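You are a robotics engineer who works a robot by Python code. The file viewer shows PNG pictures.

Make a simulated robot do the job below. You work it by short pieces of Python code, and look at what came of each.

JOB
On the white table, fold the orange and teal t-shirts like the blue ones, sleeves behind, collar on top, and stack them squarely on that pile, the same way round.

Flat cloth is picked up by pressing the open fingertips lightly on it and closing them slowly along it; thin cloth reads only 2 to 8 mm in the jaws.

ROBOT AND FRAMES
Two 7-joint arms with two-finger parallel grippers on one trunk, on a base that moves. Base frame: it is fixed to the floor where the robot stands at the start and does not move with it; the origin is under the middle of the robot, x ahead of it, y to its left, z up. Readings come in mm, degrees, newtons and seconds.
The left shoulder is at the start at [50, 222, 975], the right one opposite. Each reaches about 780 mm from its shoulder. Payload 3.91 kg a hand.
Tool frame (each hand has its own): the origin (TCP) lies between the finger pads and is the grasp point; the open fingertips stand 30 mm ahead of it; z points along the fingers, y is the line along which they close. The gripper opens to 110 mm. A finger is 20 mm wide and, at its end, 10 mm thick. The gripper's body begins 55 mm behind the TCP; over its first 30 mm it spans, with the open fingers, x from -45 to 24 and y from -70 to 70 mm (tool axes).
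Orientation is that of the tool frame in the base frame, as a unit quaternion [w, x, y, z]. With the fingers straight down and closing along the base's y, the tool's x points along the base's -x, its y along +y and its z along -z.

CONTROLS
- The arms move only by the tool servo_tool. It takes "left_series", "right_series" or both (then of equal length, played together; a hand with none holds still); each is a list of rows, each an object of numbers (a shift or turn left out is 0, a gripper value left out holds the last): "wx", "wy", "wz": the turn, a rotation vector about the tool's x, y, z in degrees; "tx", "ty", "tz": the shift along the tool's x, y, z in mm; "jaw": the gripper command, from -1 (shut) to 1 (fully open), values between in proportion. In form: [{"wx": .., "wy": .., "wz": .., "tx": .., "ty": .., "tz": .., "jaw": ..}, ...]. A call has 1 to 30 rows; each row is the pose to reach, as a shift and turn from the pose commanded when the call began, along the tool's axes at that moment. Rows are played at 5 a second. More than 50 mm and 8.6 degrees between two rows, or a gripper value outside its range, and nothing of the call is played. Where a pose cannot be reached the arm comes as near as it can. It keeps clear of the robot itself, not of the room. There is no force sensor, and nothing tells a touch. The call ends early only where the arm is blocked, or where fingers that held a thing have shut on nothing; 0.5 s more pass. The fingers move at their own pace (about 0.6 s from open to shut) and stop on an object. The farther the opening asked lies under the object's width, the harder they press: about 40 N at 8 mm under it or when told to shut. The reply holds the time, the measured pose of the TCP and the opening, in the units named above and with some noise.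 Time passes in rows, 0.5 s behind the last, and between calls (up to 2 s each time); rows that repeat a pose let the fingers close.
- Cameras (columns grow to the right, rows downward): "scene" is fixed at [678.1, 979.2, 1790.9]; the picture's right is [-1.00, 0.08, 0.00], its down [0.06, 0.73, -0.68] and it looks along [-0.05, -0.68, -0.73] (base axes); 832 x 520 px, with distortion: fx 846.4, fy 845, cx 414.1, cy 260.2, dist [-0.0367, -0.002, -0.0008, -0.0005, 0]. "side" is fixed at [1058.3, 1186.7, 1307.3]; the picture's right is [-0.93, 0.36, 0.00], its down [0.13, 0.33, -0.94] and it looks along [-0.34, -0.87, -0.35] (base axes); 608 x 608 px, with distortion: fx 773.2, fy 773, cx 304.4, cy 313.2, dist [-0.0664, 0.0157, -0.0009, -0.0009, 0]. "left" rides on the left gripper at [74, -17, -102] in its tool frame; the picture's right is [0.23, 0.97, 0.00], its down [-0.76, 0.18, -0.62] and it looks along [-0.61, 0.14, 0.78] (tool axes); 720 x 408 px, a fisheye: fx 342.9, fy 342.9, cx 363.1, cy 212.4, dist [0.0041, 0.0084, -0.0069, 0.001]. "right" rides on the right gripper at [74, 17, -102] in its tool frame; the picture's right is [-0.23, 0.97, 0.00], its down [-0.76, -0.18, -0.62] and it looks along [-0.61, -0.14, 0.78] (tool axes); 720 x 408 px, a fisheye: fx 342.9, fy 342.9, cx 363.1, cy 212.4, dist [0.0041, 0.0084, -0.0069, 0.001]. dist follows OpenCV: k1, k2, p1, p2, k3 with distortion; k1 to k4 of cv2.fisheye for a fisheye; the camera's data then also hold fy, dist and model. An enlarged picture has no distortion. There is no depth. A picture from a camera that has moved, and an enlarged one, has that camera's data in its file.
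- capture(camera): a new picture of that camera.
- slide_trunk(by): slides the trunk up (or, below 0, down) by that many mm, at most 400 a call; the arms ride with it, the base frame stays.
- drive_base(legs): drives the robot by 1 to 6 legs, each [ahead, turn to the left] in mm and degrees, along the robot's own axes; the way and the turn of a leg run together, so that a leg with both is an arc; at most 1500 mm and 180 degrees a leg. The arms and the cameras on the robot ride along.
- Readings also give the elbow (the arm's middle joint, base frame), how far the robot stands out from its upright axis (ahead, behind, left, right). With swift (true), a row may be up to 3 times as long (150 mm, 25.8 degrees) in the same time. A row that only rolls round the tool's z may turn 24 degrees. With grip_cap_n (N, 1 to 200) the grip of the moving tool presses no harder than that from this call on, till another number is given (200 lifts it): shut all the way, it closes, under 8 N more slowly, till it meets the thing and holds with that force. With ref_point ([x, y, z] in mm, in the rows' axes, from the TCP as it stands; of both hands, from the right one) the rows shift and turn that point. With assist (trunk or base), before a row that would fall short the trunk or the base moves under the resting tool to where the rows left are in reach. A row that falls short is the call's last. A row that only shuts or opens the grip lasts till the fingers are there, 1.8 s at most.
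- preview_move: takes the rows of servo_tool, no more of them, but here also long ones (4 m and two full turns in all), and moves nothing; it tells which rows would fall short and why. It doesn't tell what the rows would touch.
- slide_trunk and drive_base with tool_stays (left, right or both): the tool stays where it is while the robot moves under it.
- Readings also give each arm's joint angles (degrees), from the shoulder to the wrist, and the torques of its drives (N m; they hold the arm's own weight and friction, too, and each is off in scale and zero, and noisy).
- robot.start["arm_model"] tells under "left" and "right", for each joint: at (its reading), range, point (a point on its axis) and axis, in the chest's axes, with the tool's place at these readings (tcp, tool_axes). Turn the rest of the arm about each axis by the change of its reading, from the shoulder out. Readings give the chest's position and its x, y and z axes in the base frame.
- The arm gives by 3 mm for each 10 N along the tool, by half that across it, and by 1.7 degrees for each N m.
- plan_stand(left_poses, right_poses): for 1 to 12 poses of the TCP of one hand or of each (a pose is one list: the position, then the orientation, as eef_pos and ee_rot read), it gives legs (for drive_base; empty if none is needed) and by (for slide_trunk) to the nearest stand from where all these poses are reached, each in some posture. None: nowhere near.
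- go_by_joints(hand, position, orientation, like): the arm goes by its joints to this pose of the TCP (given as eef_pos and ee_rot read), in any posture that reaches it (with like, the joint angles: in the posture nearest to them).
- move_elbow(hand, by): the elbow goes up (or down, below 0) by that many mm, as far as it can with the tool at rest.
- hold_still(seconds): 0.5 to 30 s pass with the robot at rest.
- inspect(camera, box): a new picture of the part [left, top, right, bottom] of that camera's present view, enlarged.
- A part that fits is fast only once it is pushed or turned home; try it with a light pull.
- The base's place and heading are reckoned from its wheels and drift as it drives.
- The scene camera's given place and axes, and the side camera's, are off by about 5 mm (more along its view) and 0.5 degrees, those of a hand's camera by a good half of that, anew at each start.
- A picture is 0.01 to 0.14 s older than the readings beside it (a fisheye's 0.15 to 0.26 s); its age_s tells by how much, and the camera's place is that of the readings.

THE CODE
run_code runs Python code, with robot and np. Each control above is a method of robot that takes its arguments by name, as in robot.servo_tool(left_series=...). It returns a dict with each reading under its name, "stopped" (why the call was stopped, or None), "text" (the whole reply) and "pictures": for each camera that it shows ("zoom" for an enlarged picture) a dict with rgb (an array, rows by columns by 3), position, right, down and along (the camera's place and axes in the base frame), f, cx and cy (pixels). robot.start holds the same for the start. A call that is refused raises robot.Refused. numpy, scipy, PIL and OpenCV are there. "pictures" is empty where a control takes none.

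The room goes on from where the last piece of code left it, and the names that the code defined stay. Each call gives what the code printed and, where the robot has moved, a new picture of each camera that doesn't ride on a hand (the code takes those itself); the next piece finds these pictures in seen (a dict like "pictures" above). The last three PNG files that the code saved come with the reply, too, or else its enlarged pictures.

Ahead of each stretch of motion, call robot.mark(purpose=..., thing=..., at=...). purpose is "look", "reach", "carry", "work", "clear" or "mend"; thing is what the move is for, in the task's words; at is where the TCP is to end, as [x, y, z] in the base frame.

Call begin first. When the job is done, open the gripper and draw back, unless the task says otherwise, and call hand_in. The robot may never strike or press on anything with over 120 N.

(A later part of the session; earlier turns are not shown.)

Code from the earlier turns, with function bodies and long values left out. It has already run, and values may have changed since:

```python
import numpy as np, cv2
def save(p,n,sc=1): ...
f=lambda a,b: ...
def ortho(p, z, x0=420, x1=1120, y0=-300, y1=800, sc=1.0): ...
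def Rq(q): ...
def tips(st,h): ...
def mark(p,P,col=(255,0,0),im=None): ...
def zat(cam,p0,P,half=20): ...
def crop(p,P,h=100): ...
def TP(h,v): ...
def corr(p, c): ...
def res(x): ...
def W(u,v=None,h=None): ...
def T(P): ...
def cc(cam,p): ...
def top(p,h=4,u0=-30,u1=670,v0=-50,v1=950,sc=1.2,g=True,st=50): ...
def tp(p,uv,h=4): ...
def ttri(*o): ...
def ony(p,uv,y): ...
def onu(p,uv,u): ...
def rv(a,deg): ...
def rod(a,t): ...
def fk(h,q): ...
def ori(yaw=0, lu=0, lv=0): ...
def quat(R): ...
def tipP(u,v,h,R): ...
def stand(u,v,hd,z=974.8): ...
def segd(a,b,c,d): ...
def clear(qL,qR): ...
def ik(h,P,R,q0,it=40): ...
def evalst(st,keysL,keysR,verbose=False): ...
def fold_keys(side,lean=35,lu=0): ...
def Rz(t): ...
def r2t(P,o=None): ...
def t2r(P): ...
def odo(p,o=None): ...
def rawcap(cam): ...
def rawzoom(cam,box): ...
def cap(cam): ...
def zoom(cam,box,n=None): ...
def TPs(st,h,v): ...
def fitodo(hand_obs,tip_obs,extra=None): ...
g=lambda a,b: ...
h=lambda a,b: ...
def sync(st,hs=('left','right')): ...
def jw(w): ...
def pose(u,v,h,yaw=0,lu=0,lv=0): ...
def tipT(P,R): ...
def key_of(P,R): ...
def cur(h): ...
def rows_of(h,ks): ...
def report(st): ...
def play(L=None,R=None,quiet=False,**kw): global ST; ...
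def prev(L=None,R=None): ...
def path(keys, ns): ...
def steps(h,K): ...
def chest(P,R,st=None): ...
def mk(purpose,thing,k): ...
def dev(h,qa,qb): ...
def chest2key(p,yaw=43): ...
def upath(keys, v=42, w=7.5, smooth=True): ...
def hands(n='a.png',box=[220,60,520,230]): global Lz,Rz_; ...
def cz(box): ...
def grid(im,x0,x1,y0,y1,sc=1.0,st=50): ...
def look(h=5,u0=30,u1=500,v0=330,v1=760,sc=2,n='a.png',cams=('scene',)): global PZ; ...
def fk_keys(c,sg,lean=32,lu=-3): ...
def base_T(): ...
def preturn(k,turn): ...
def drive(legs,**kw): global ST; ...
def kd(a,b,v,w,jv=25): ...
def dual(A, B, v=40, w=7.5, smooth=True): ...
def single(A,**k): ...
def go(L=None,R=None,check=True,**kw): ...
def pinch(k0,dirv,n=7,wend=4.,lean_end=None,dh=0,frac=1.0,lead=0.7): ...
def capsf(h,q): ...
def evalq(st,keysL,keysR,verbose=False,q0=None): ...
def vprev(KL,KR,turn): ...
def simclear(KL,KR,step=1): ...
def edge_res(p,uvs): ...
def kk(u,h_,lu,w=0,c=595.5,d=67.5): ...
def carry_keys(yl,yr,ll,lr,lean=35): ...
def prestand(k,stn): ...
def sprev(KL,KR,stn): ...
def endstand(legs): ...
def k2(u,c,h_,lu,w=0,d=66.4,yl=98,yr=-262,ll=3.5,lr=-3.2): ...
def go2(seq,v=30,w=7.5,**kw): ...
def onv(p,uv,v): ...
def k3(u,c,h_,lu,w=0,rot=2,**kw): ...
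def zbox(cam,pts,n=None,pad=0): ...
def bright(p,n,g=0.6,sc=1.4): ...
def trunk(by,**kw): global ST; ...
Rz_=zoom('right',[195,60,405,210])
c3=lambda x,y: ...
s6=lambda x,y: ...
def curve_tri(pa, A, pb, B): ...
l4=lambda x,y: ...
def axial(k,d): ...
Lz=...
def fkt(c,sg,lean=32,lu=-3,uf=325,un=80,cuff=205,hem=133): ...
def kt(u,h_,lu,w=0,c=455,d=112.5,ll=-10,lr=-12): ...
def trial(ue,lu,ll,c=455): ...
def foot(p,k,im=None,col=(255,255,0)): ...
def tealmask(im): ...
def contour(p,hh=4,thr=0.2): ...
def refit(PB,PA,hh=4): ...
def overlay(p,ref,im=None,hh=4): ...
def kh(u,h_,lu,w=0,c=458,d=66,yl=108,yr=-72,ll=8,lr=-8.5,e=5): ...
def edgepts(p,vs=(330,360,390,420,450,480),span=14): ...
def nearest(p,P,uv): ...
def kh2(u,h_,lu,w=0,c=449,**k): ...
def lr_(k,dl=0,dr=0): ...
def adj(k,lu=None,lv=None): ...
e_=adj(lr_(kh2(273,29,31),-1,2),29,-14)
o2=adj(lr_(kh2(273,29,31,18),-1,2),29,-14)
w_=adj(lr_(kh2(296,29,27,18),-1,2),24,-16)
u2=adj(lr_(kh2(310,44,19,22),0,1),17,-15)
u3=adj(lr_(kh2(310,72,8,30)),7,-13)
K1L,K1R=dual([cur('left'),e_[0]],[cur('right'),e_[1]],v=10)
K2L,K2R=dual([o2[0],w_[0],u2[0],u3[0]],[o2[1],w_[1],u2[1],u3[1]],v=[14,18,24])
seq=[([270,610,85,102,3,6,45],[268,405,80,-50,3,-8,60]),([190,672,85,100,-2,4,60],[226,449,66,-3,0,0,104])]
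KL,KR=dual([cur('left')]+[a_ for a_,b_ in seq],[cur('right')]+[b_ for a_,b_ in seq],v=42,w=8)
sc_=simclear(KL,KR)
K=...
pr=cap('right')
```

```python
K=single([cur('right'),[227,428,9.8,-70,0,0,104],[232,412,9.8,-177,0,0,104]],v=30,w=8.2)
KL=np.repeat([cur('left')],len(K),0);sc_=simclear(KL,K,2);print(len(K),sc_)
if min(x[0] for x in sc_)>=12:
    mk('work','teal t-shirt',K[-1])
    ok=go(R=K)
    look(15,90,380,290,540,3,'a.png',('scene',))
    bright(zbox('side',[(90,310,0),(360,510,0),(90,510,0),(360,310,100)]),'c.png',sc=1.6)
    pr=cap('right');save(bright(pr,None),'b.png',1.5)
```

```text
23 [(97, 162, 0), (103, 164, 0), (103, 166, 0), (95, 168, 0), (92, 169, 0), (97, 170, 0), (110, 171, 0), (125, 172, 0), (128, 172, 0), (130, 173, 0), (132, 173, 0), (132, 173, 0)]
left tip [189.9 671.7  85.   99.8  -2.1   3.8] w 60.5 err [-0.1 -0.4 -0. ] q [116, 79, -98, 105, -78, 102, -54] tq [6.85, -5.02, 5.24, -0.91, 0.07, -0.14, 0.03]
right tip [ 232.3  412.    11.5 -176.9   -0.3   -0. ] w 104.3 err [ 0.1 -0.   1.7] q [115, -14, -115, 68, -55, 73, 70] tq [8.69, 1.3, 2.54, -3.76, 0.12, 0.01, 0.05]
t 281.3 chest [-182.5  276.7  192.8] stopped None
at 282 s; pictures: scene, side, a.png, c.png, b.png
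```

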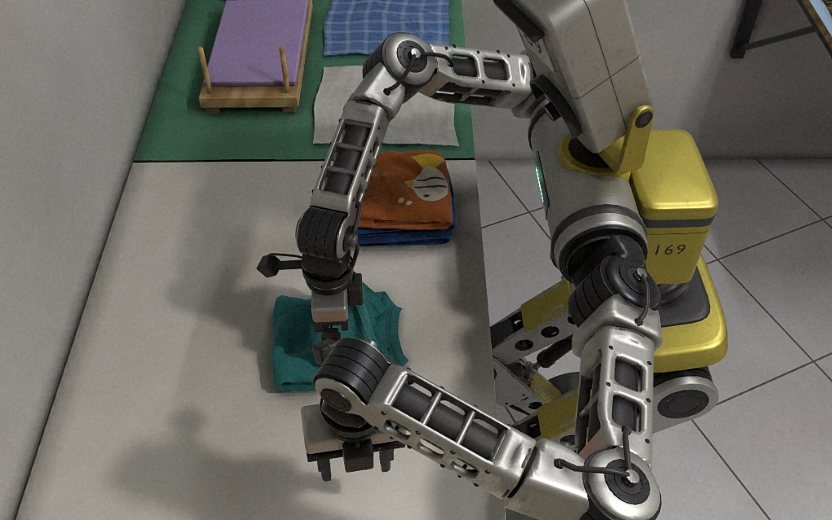

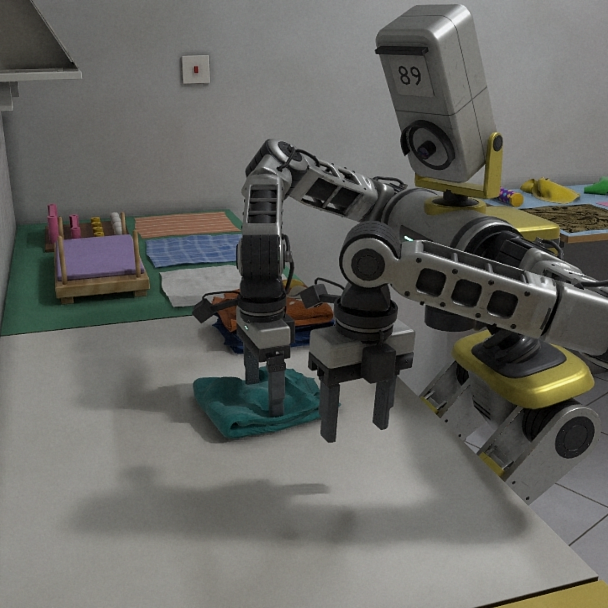

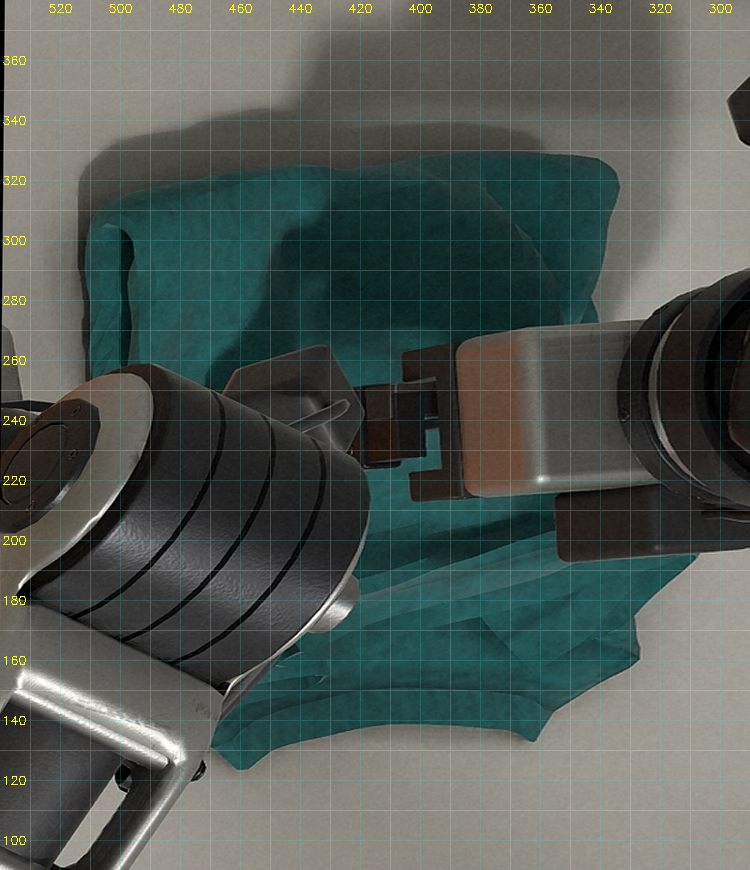

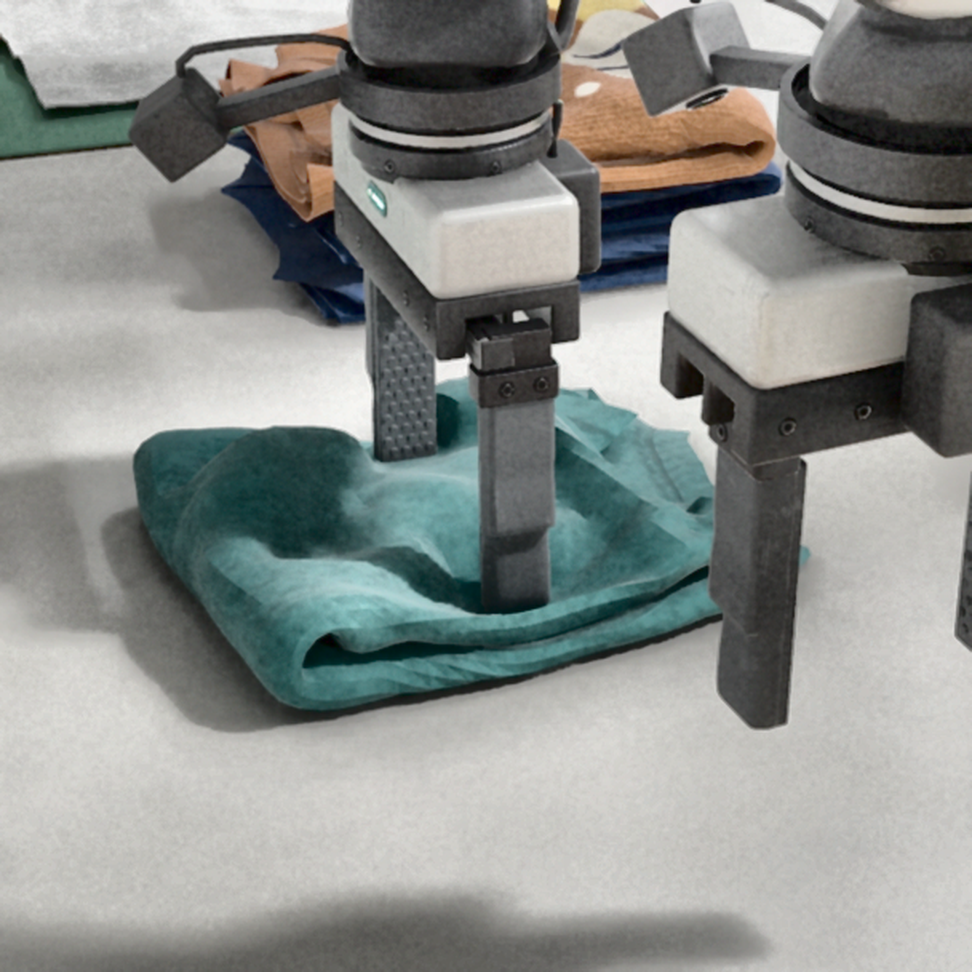

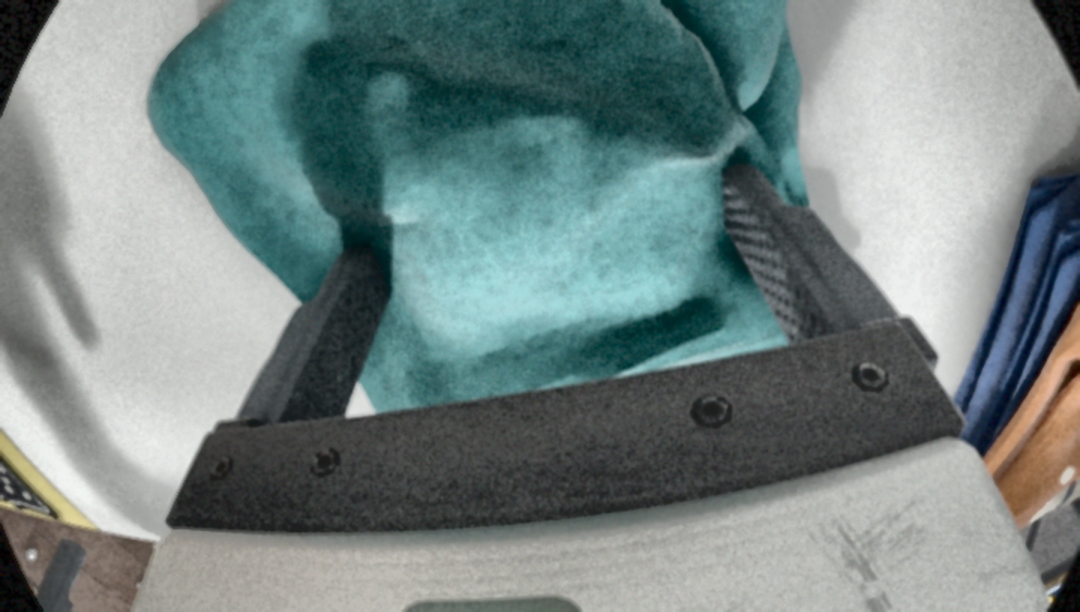

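```python
hvL=[157,479,58,98,-8,3,68];hvR=[169,347,58,-262,-8,-3.2,68]
seq=[([186,655,84,100,-2,4,62],[232,412,48,-180,0,0,100]),([168,570,74,99,-5,4,66],[198,372,68,-222,-4,-2,82]),(hvL,hvR)]
KL,KR=dual([cur('left')]+[a_ for a_,b_ in seq],[cur('right')]+[b_ for a_,b_ in seq],v=40,w=8)
sc_=simclear(KL,KR);print(len(KL),sc_)
if min(x[0] for x in sc_)>=10:
    mk('reach','teal t-shirt',hvR)
    ok=go(L=KL,R=KR)
    look(15,90,380,290,540,3,'a.png',('scene',))
    bright(zbox('side',[(90,310,0),(360,510,0),(90,510,0),(360,310,100)]),'c.png',sc=1.6)
    hands('b.png',[180,0,560,260])
    save(np.hstack([foot(Lz,hvL[:2]+[6]+hvL[3:]),foot(Rz_,hvR[:2]+[6]+hvR[3:])]),'b.png')
```

```text
13 [(125, 171, 0), (98, 172, 0), (88, 175, 0), (84, 177, 0), (80, 180, 0), (77, 182, 0), (73, 184, 0), (66, 184, 0), (58, 174, 0), (46, 166, 0), (32, 158, 0), (18, 152, 0), (11, 149, 0)]
left tip [156.6 478.4  58.2  98.1  -8.2   3.2] w 66.6 err [-0.5 -0.5  0.1] q [116, 60, -99, 132, -78, 86, -12] tq [7.46, -2.6, 4.56, -1.77, -0.14, -0.25, -0.01]
right tip [168.5 347.2  57.5  97.7  -7.9  -3.3] w 69.4 err [-0.5  0.1 -0.5] q [145, -6, -125, 104, -40, 49, 159] tq [6.45, 3.51, 2.13, -6.66, 0.0, 0.15, -0.1]
t 285.5 chest [-182.3  276.9  193.6] stopped None
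at 285 s; pictures: scene, side, a.png, c.png, b.png
```

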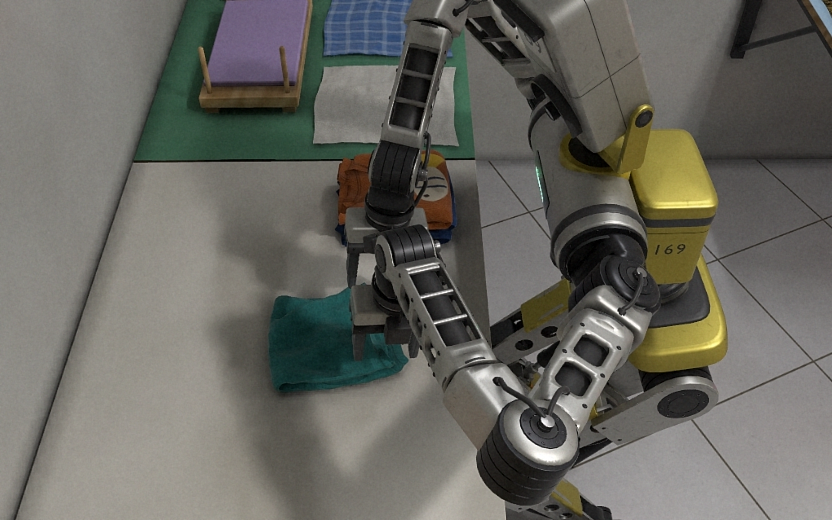

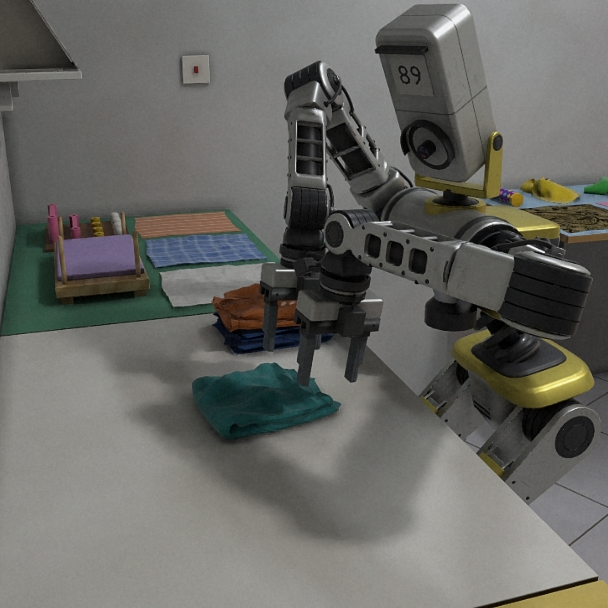

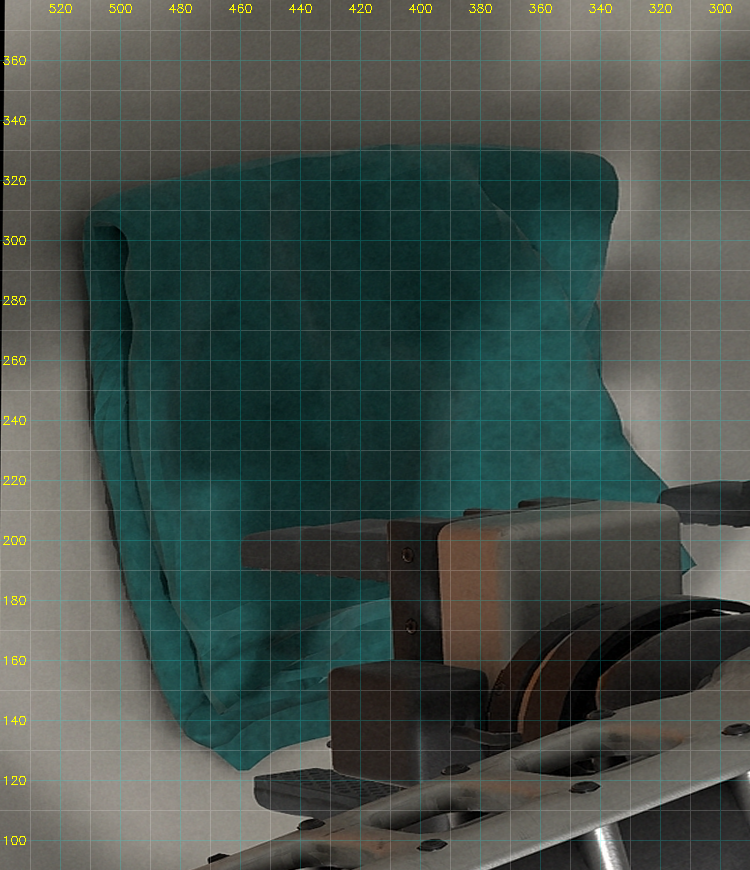

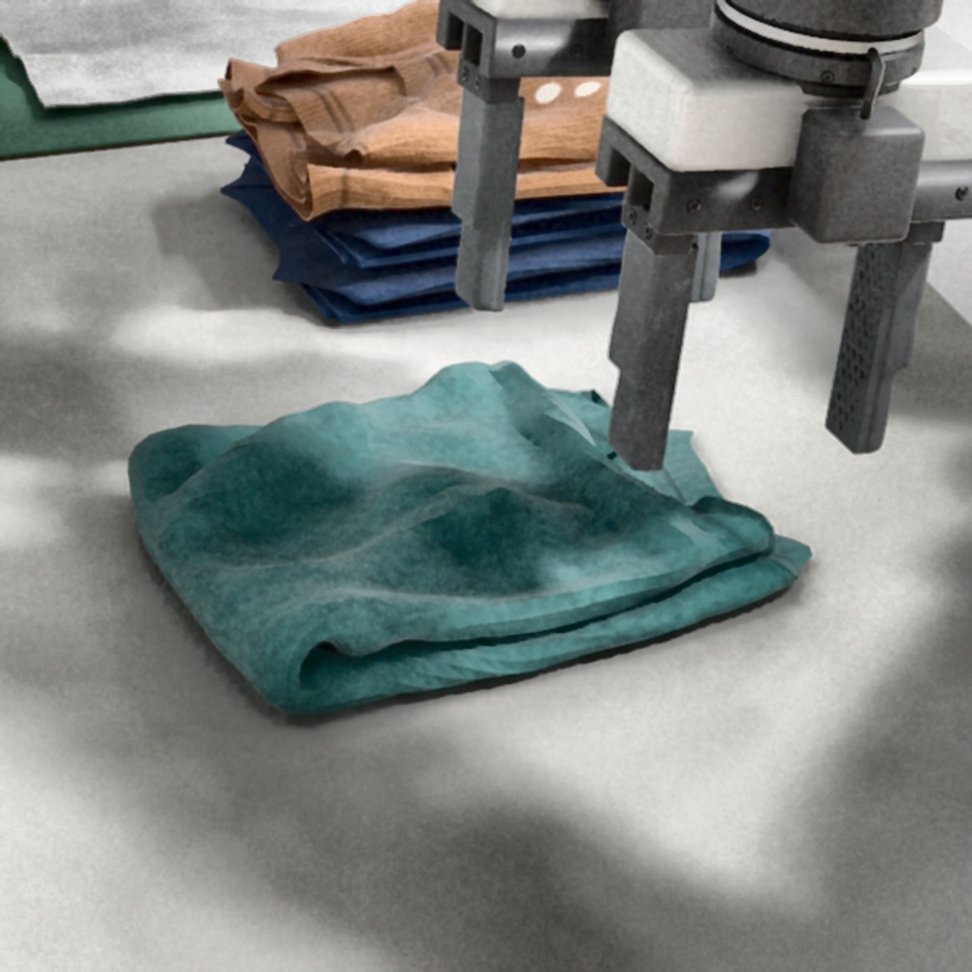

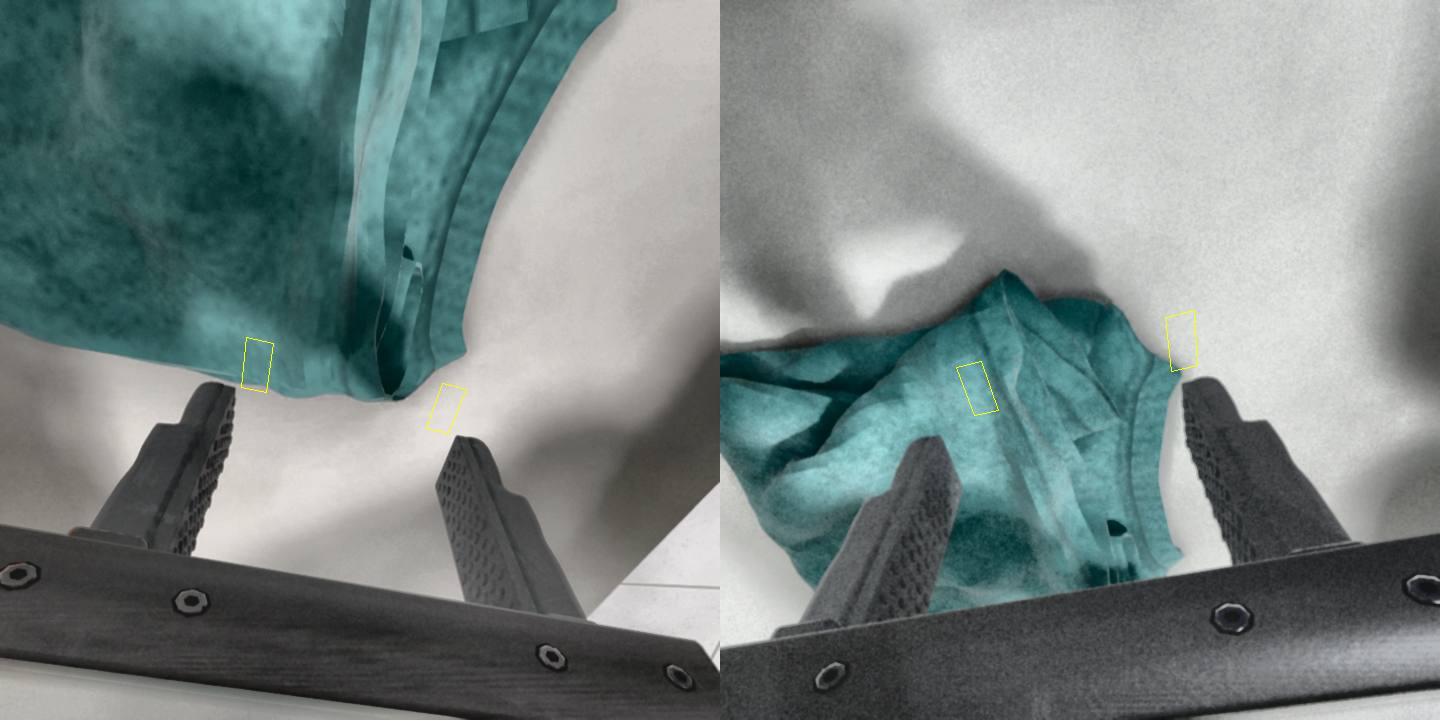

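```python
zs=zbox('side',[(110,310,0),(260,400,0),(110,400,0),(260,310,60)]);bright(zs,'c.png',sc=1.6)
zr=zoom('right',[290,60,470,240]);zl=zoom('left',[270,0,480,200])
save(np.hstack([bright(zl,None),bright(zr,None)]),'b.png')
for hh in (6,20,35):
    print(hh,'R hem corner, top edge',tp(Rz_,[(1005-720,270),(985-720,330),(1000-720,430)],hh).round(0).tolist(),'shoulder, collar',tp(Rz_,[(1110-720,303),(1180-720,372),(1181-720,555)],hh).round(0).tolist())
    print(hh,'L hem corner, top edge',tp(Lz,[(392,400),(345,350),(345,250),(357,100)],hh).round(0).tolist(),'shoulder, collar',tp(Lz,[(410,396),(466,350)],hh).round(0).tolist(),'side',tp(Lz,[(250,388),(100,352)],hh).round(0).tolist())
```

```text
6 R hem corner, top edge [[190.0, 312.0, 6.0], [202.0, 332.0, 6.0], [204.0, 374.0, 6.0]] shoulder, collar [[156.0, 325.0, 6.0], [131.0, 351.0, 6.0], [125.0, 446.0, 6.0]]
6 L hem corner, top edge [[141.0, 477.0, 6.0], [166.0, 467.0, 6.0], [178.0, 435.0, 6.0], [190.0, 397.0, 6.0]] shoulder, collar [[135.0, 473.0, 6.0], [124.0, 449.0, 6.0]] side [[196.0, 496.0, 6.0], [258.0, 507.0, 6.0]]
20 R hem corner, top edge [[187.0, 309.0, 20.0], [197.0, 327.0, 20.0], [199.0, 365.0, 20.0]] shoulder, collar [[155.0, 320.0, 20.0], [132.0, 344.0, 20.0], [126.0, 431.0, 20.0]]
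20 L hem corner, top edge [[142.0, 473.0, 20.0], [165.0, 463.0, 20.0], [177.0, 434.0, 20.0], [188.0, 398.0, 20.0]] shoulder, collar [[137.0, 469.0, 20.0], [126.0, 446.0, 20.0]] side [[194.0, 491.0, 20.0], [251.0, 501.0, 20.0]]
35 R hem corner, top edge [[183.0, 305.0, 35.0], [192.0, 321.0, 35.0], [194.0, 356.0, 35.0]] shoulder, collar [[154.0, 316.0, 35.0], [133.0, 337.0, 35.0], [128.0, 416.0, 35.0]]
35 L hem corner, top edge [[144.0, 468.0, 35.0], [165.0, 459.0, 35.0], [176.0, 432.0, 35.0], [186.0, 400.0, 35.0]] shoulder, collar [[139.0, 464.0, 35.0], [129.0, 444.0, 35.0]] side [[191.0, 484.0, 35.0], [244.0, 494.0, 35.0]]
at 285 s; pictures: c.png, b.png
```

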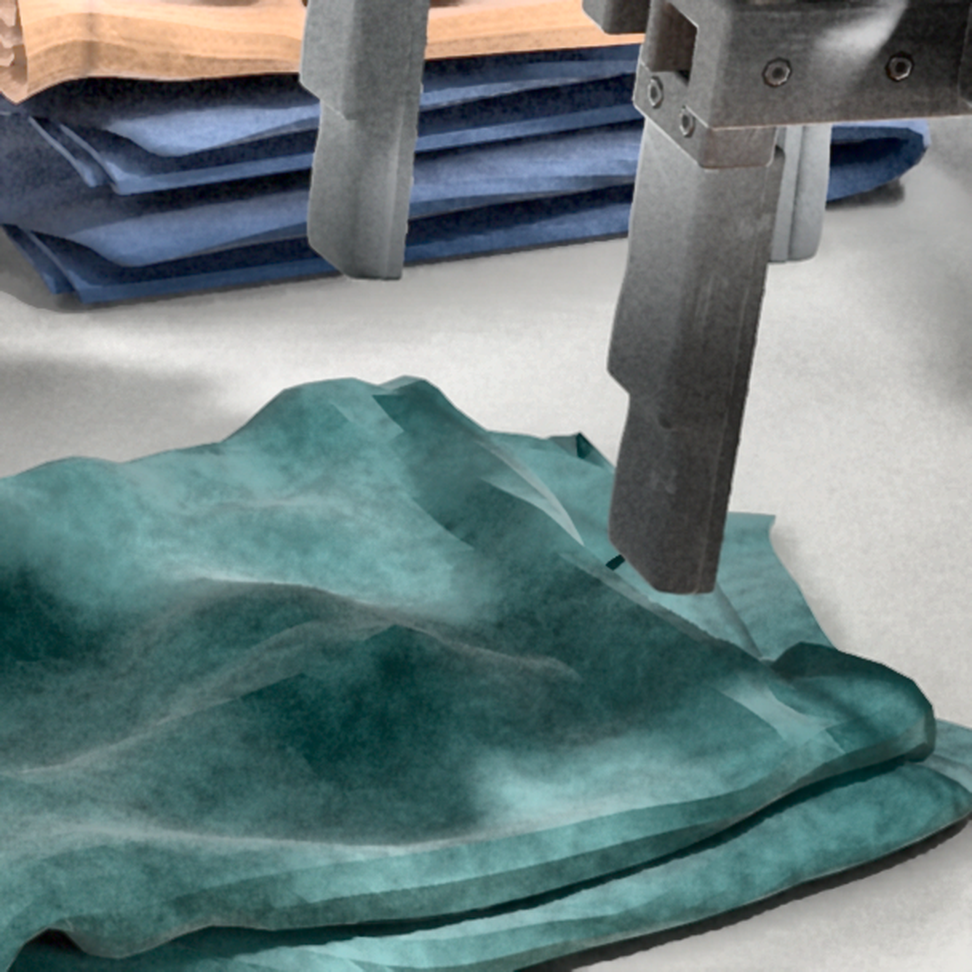

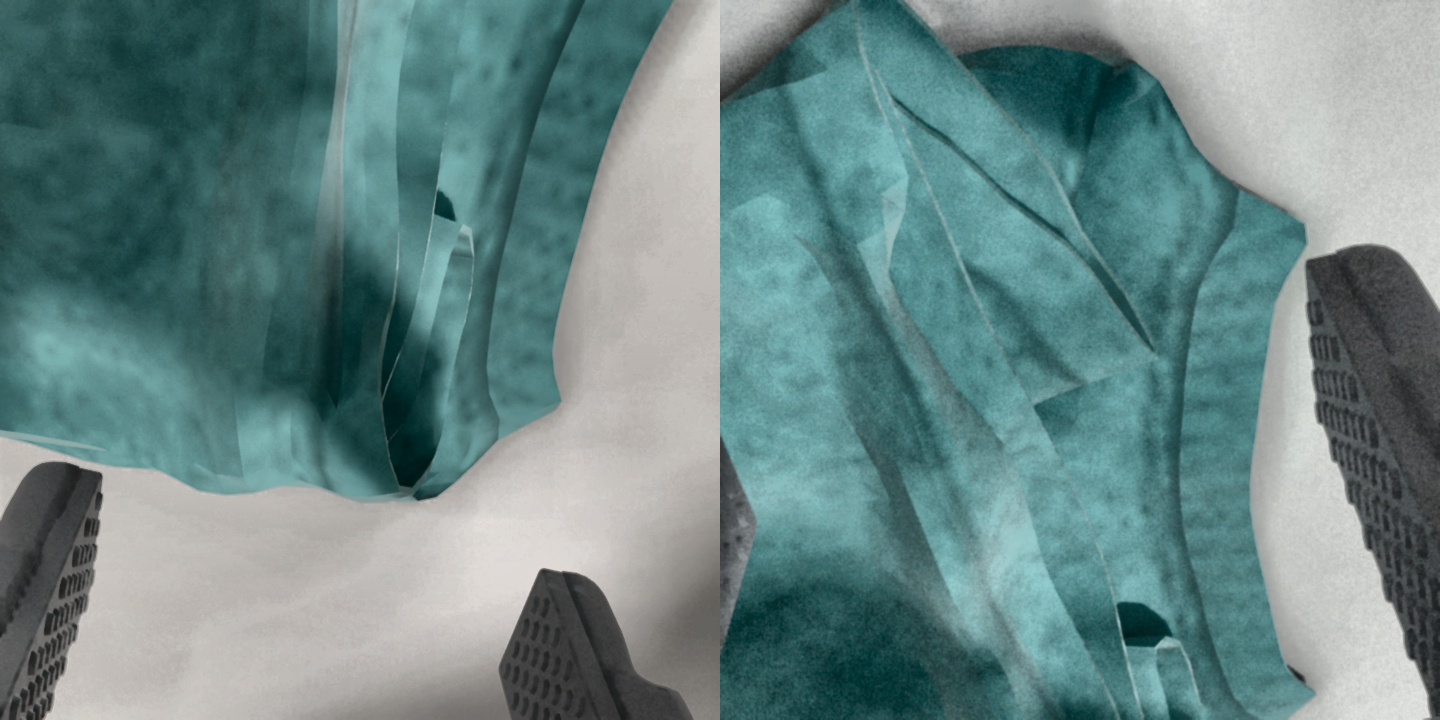

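```python
def kL_(u,v_,h_,w=68,lu=-8): return [u,v_,h_,98,lu,4,w]
def kR_(u,v_,h_,w=68,lu=-8): return [u,v_,h_,-262,lu,-4,w]
gL=kL_(149.3,466,5.8);gR=kR_(161.3,332.6,5.9)
seq=[(kL_(160,470,38),kR_(184,336,38)),(kL_(159,468,18),kR_(183,335.5,19)),(kL_(152,466.5,10),kR_(168,333.5,12)),(gL,gR)]
KL,KR=dual([cur('left')]+[a_ for a_,b_ in seq],[cur('right')]+[b_ for a_,b_ in seq],v=[18,16,9,8])
dv=(0.99,0.139)
PL=pinch(gL,dv,10,wend=10,lean_end=(-9,4),dh=1.2);PR=pinch(gR,dv,10,wend=10,lean_end=(-9,-4),dh=1.2)
print(simclear(np.vstack([KL,PL]),np.vstack([KR,PR])))
for k_ in (gL,gR):
    R_=ori(*k_[3:6]);print([round(float((R_@np.array([x_,y_,0]))[2]+k_[2]),1) for y_ in(-44,-34,34,44) for x_ in(-10,10)])
prev(np.vstack([KL,PL]),np.vstack([KR,PR]))
save(np.hstack([foot(Lz,gL),foot(Rz_,gR)]),'b.png')
```

```text
[(12, 150, 0), (14, 153, 0), (13, 150, 0), (13, 147, 0), (14, 144, 0), (15, 140, 0), (16, 137, 0), (16, 138, 0), (16, 139, 0), (16, 140, 0), (16, 142, 0), (16, 143, 0), (16, 145, 0), (16, 148, 0), (16, 150, 0), (16, 152, 0), (16, 154, 0), (16, 154, 0)]
[10.6, 12.3, 9.3, 11.0, 0.6, 2.3, -0.7, 1.0]
[12.9, 11.9, 11.4, 10.4, 1.4, 0.4, -0.1, -1.1]
every row is in reach
at 285 s; pictures: scene, side, b.png
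```

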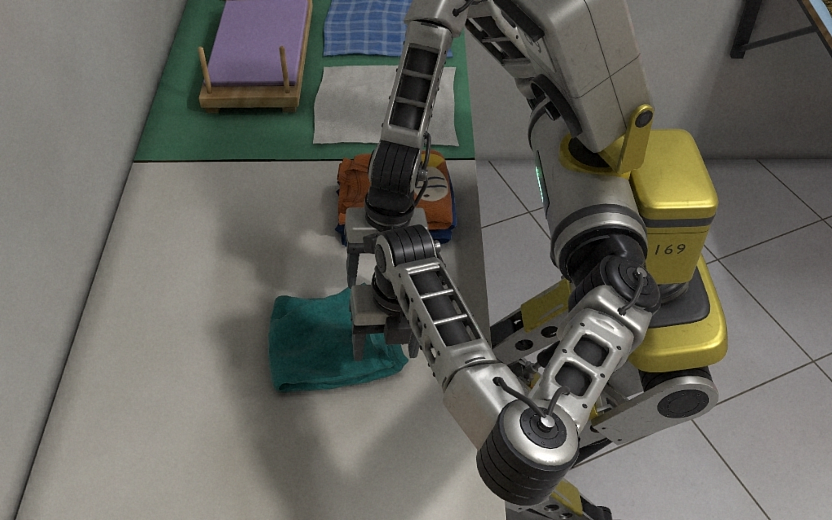

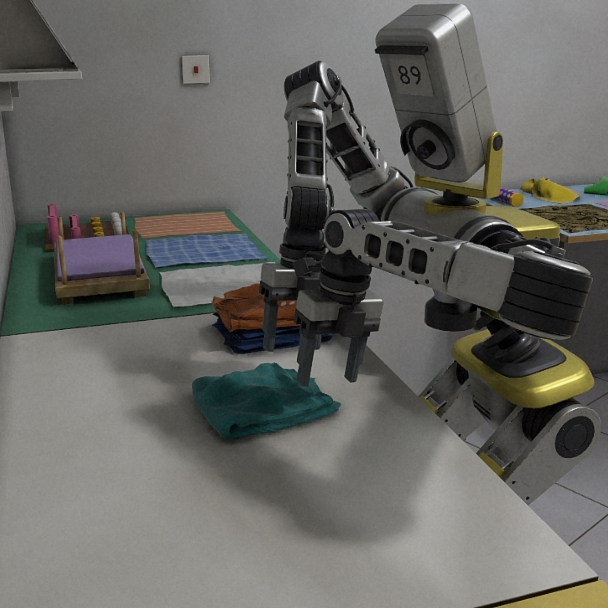

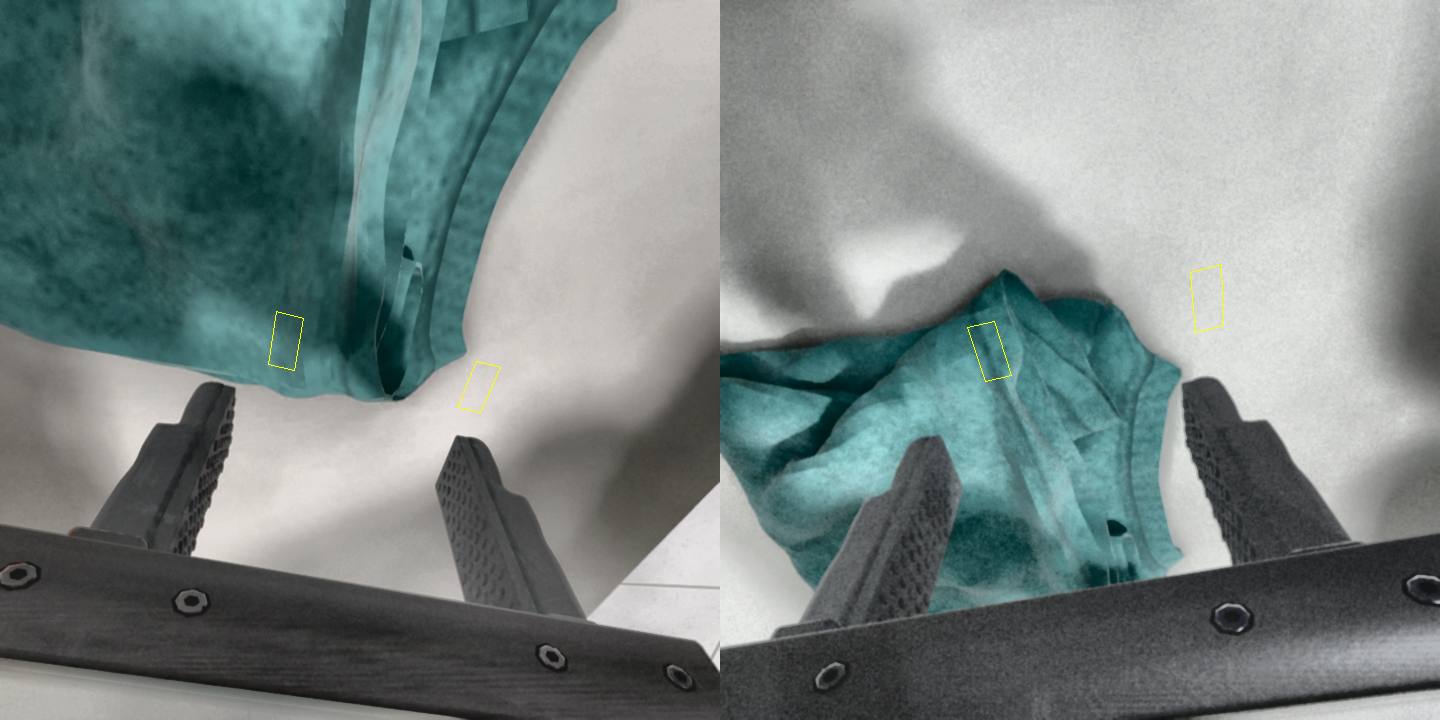

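```python
mk('reach','teal t-shirt',gR)
ok=go(L=KL,R=KR)
hands('b.png',[180,0,560,260]);save(np.hstack([bright(Lz,None),bright(Rz_,None)]),'b.png')
bright(zbox('side',[(90,310,0),(360,510,0),(90,510,0),(360,310,100)]),'c.png',sc=1.6)
```

```text
left tip [150.6 465.7   7.6  98.   -8.3   4. ] w 66.6 err [ 1.2 -0.3  1.8] q [108, 60, -103, 136, -88, 80, -8] tq [5.67, -2.07, 2.94, -0.09, 0.06, -0.24, -0.01]
right tip [162.6 332.9   8.2  97.8  -8.2  -3.9] w 68.8 err [1.2 0.4 2.3] q [143, -8, -130, 110, -44, 39, 163] tq [5.93, 1.35, 2.69, -2.9, 0.41, 0.19, 0.07]
t 287.1 chest [-182.3  276.8  193.8] stopped None
at 287 s; pictures: scene, side, b.png, c.png
```

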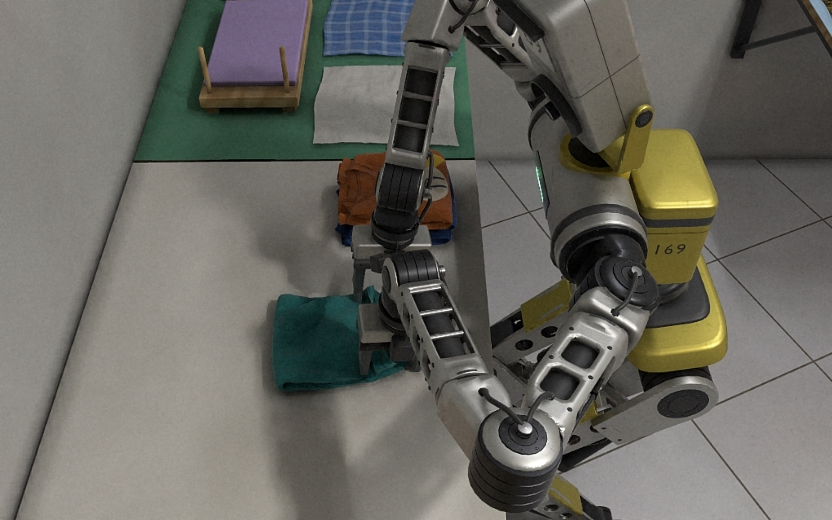

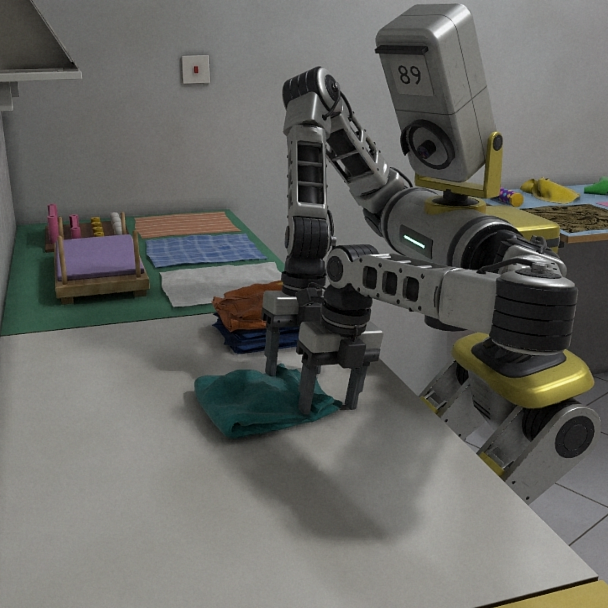

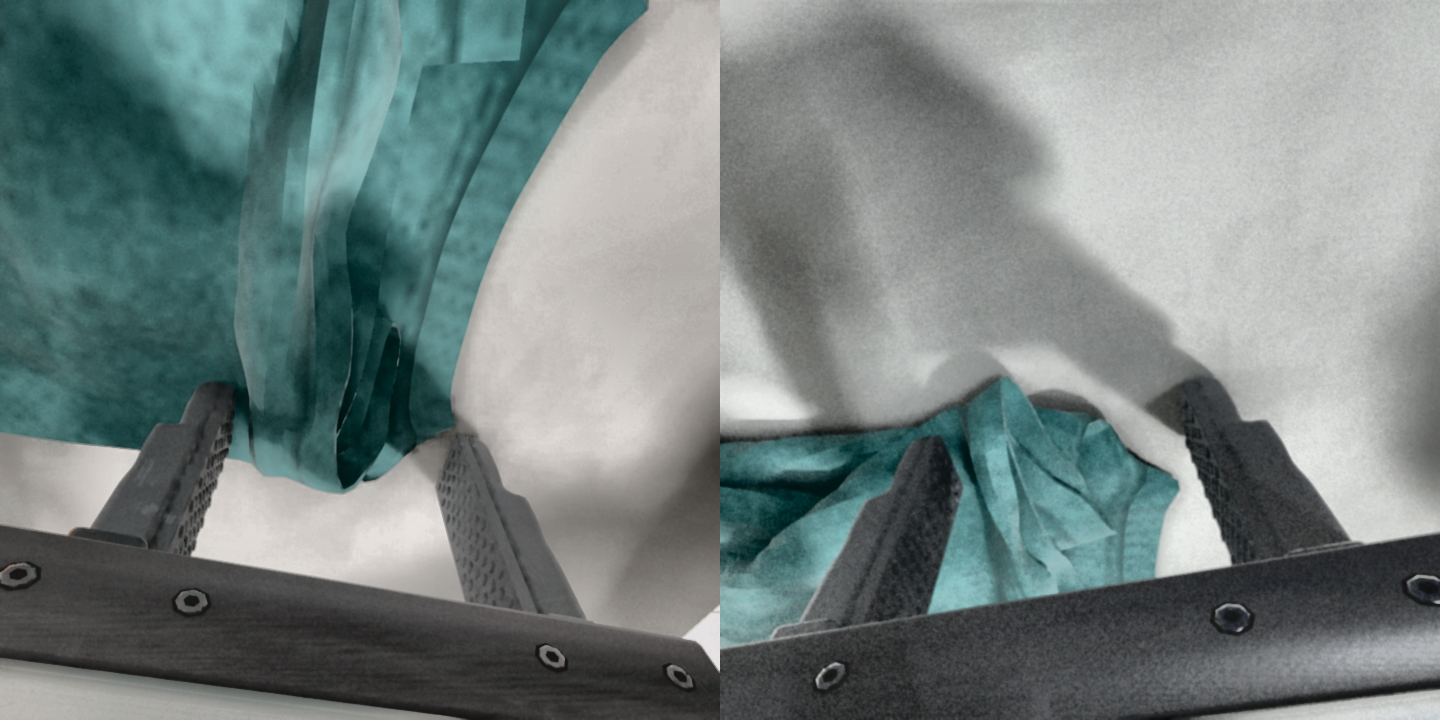

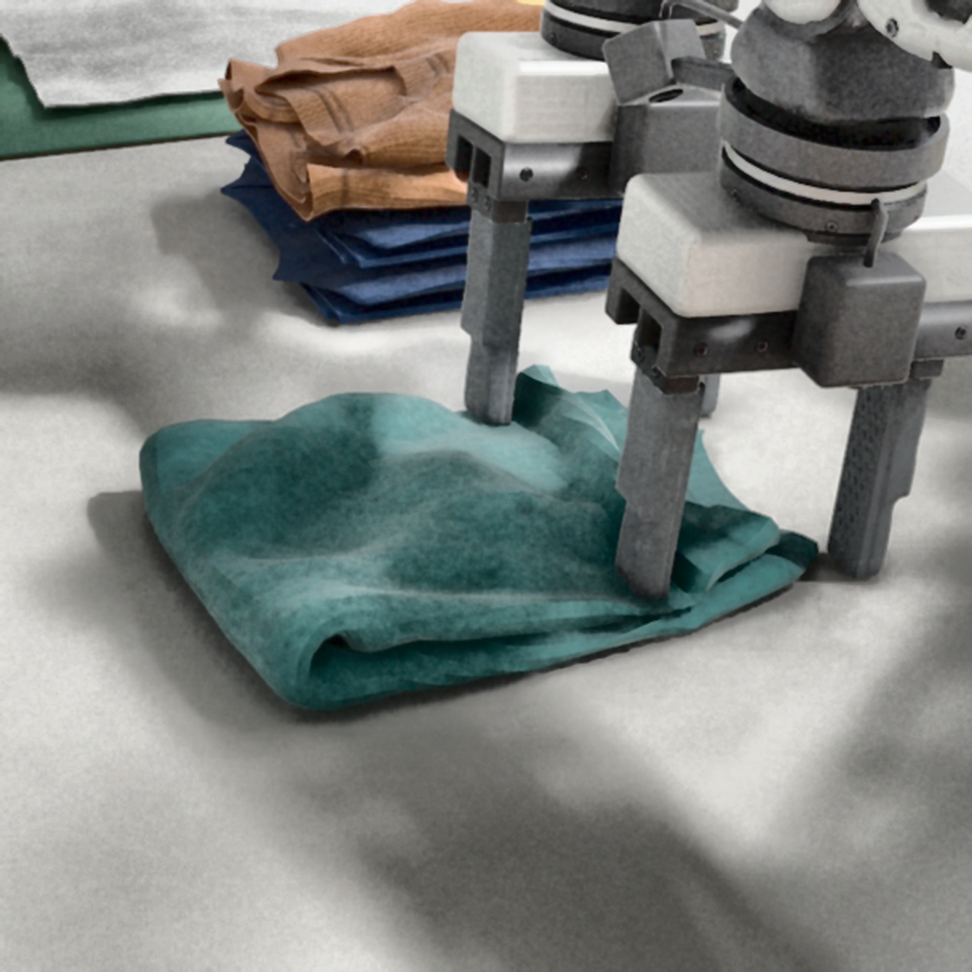

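```python
mk('reach','teal t-shirt',PR[-1])
ok=go(L=PL,R=PR)
hands('b.png',[180,0,560,260]);save(np.hstack([bright(Lz,None),bright(Rz_,None)]),'b.png')
bright(zbox('side',[(90,310,0),(360,510,0),(90,510,0),(360,310,100)]),'c.png',sc=1.6)
look(62,10,290,20,260,3,'a.png',('scene',))
```

```text
left tip [178.7 469.3   9.6  98.1  -9.2   4.2] w 8.3 err [ 0.6 -0.7  2.5] q [109, 58, -104, 130, -88, 78, -12] tq [6.2, -2.58, 2.92, -0.64, 0.14, -0.08, 0.03]
right tip [189.7 336.8   8.6  97.9  -9.2  -4.2] w 8.0 err [-0.4  0.   1.4] q [140, -8, -132, 105, -44, 40, 160] tq [6.73, 3.04, 1.26, -5.04, -0.02, 0.1, -0.01]
t 294.5 chest [-182.7  276.7  193.1] stopped None
at 295 s; pictures: scene, side, b.png, c.png, a.png
```

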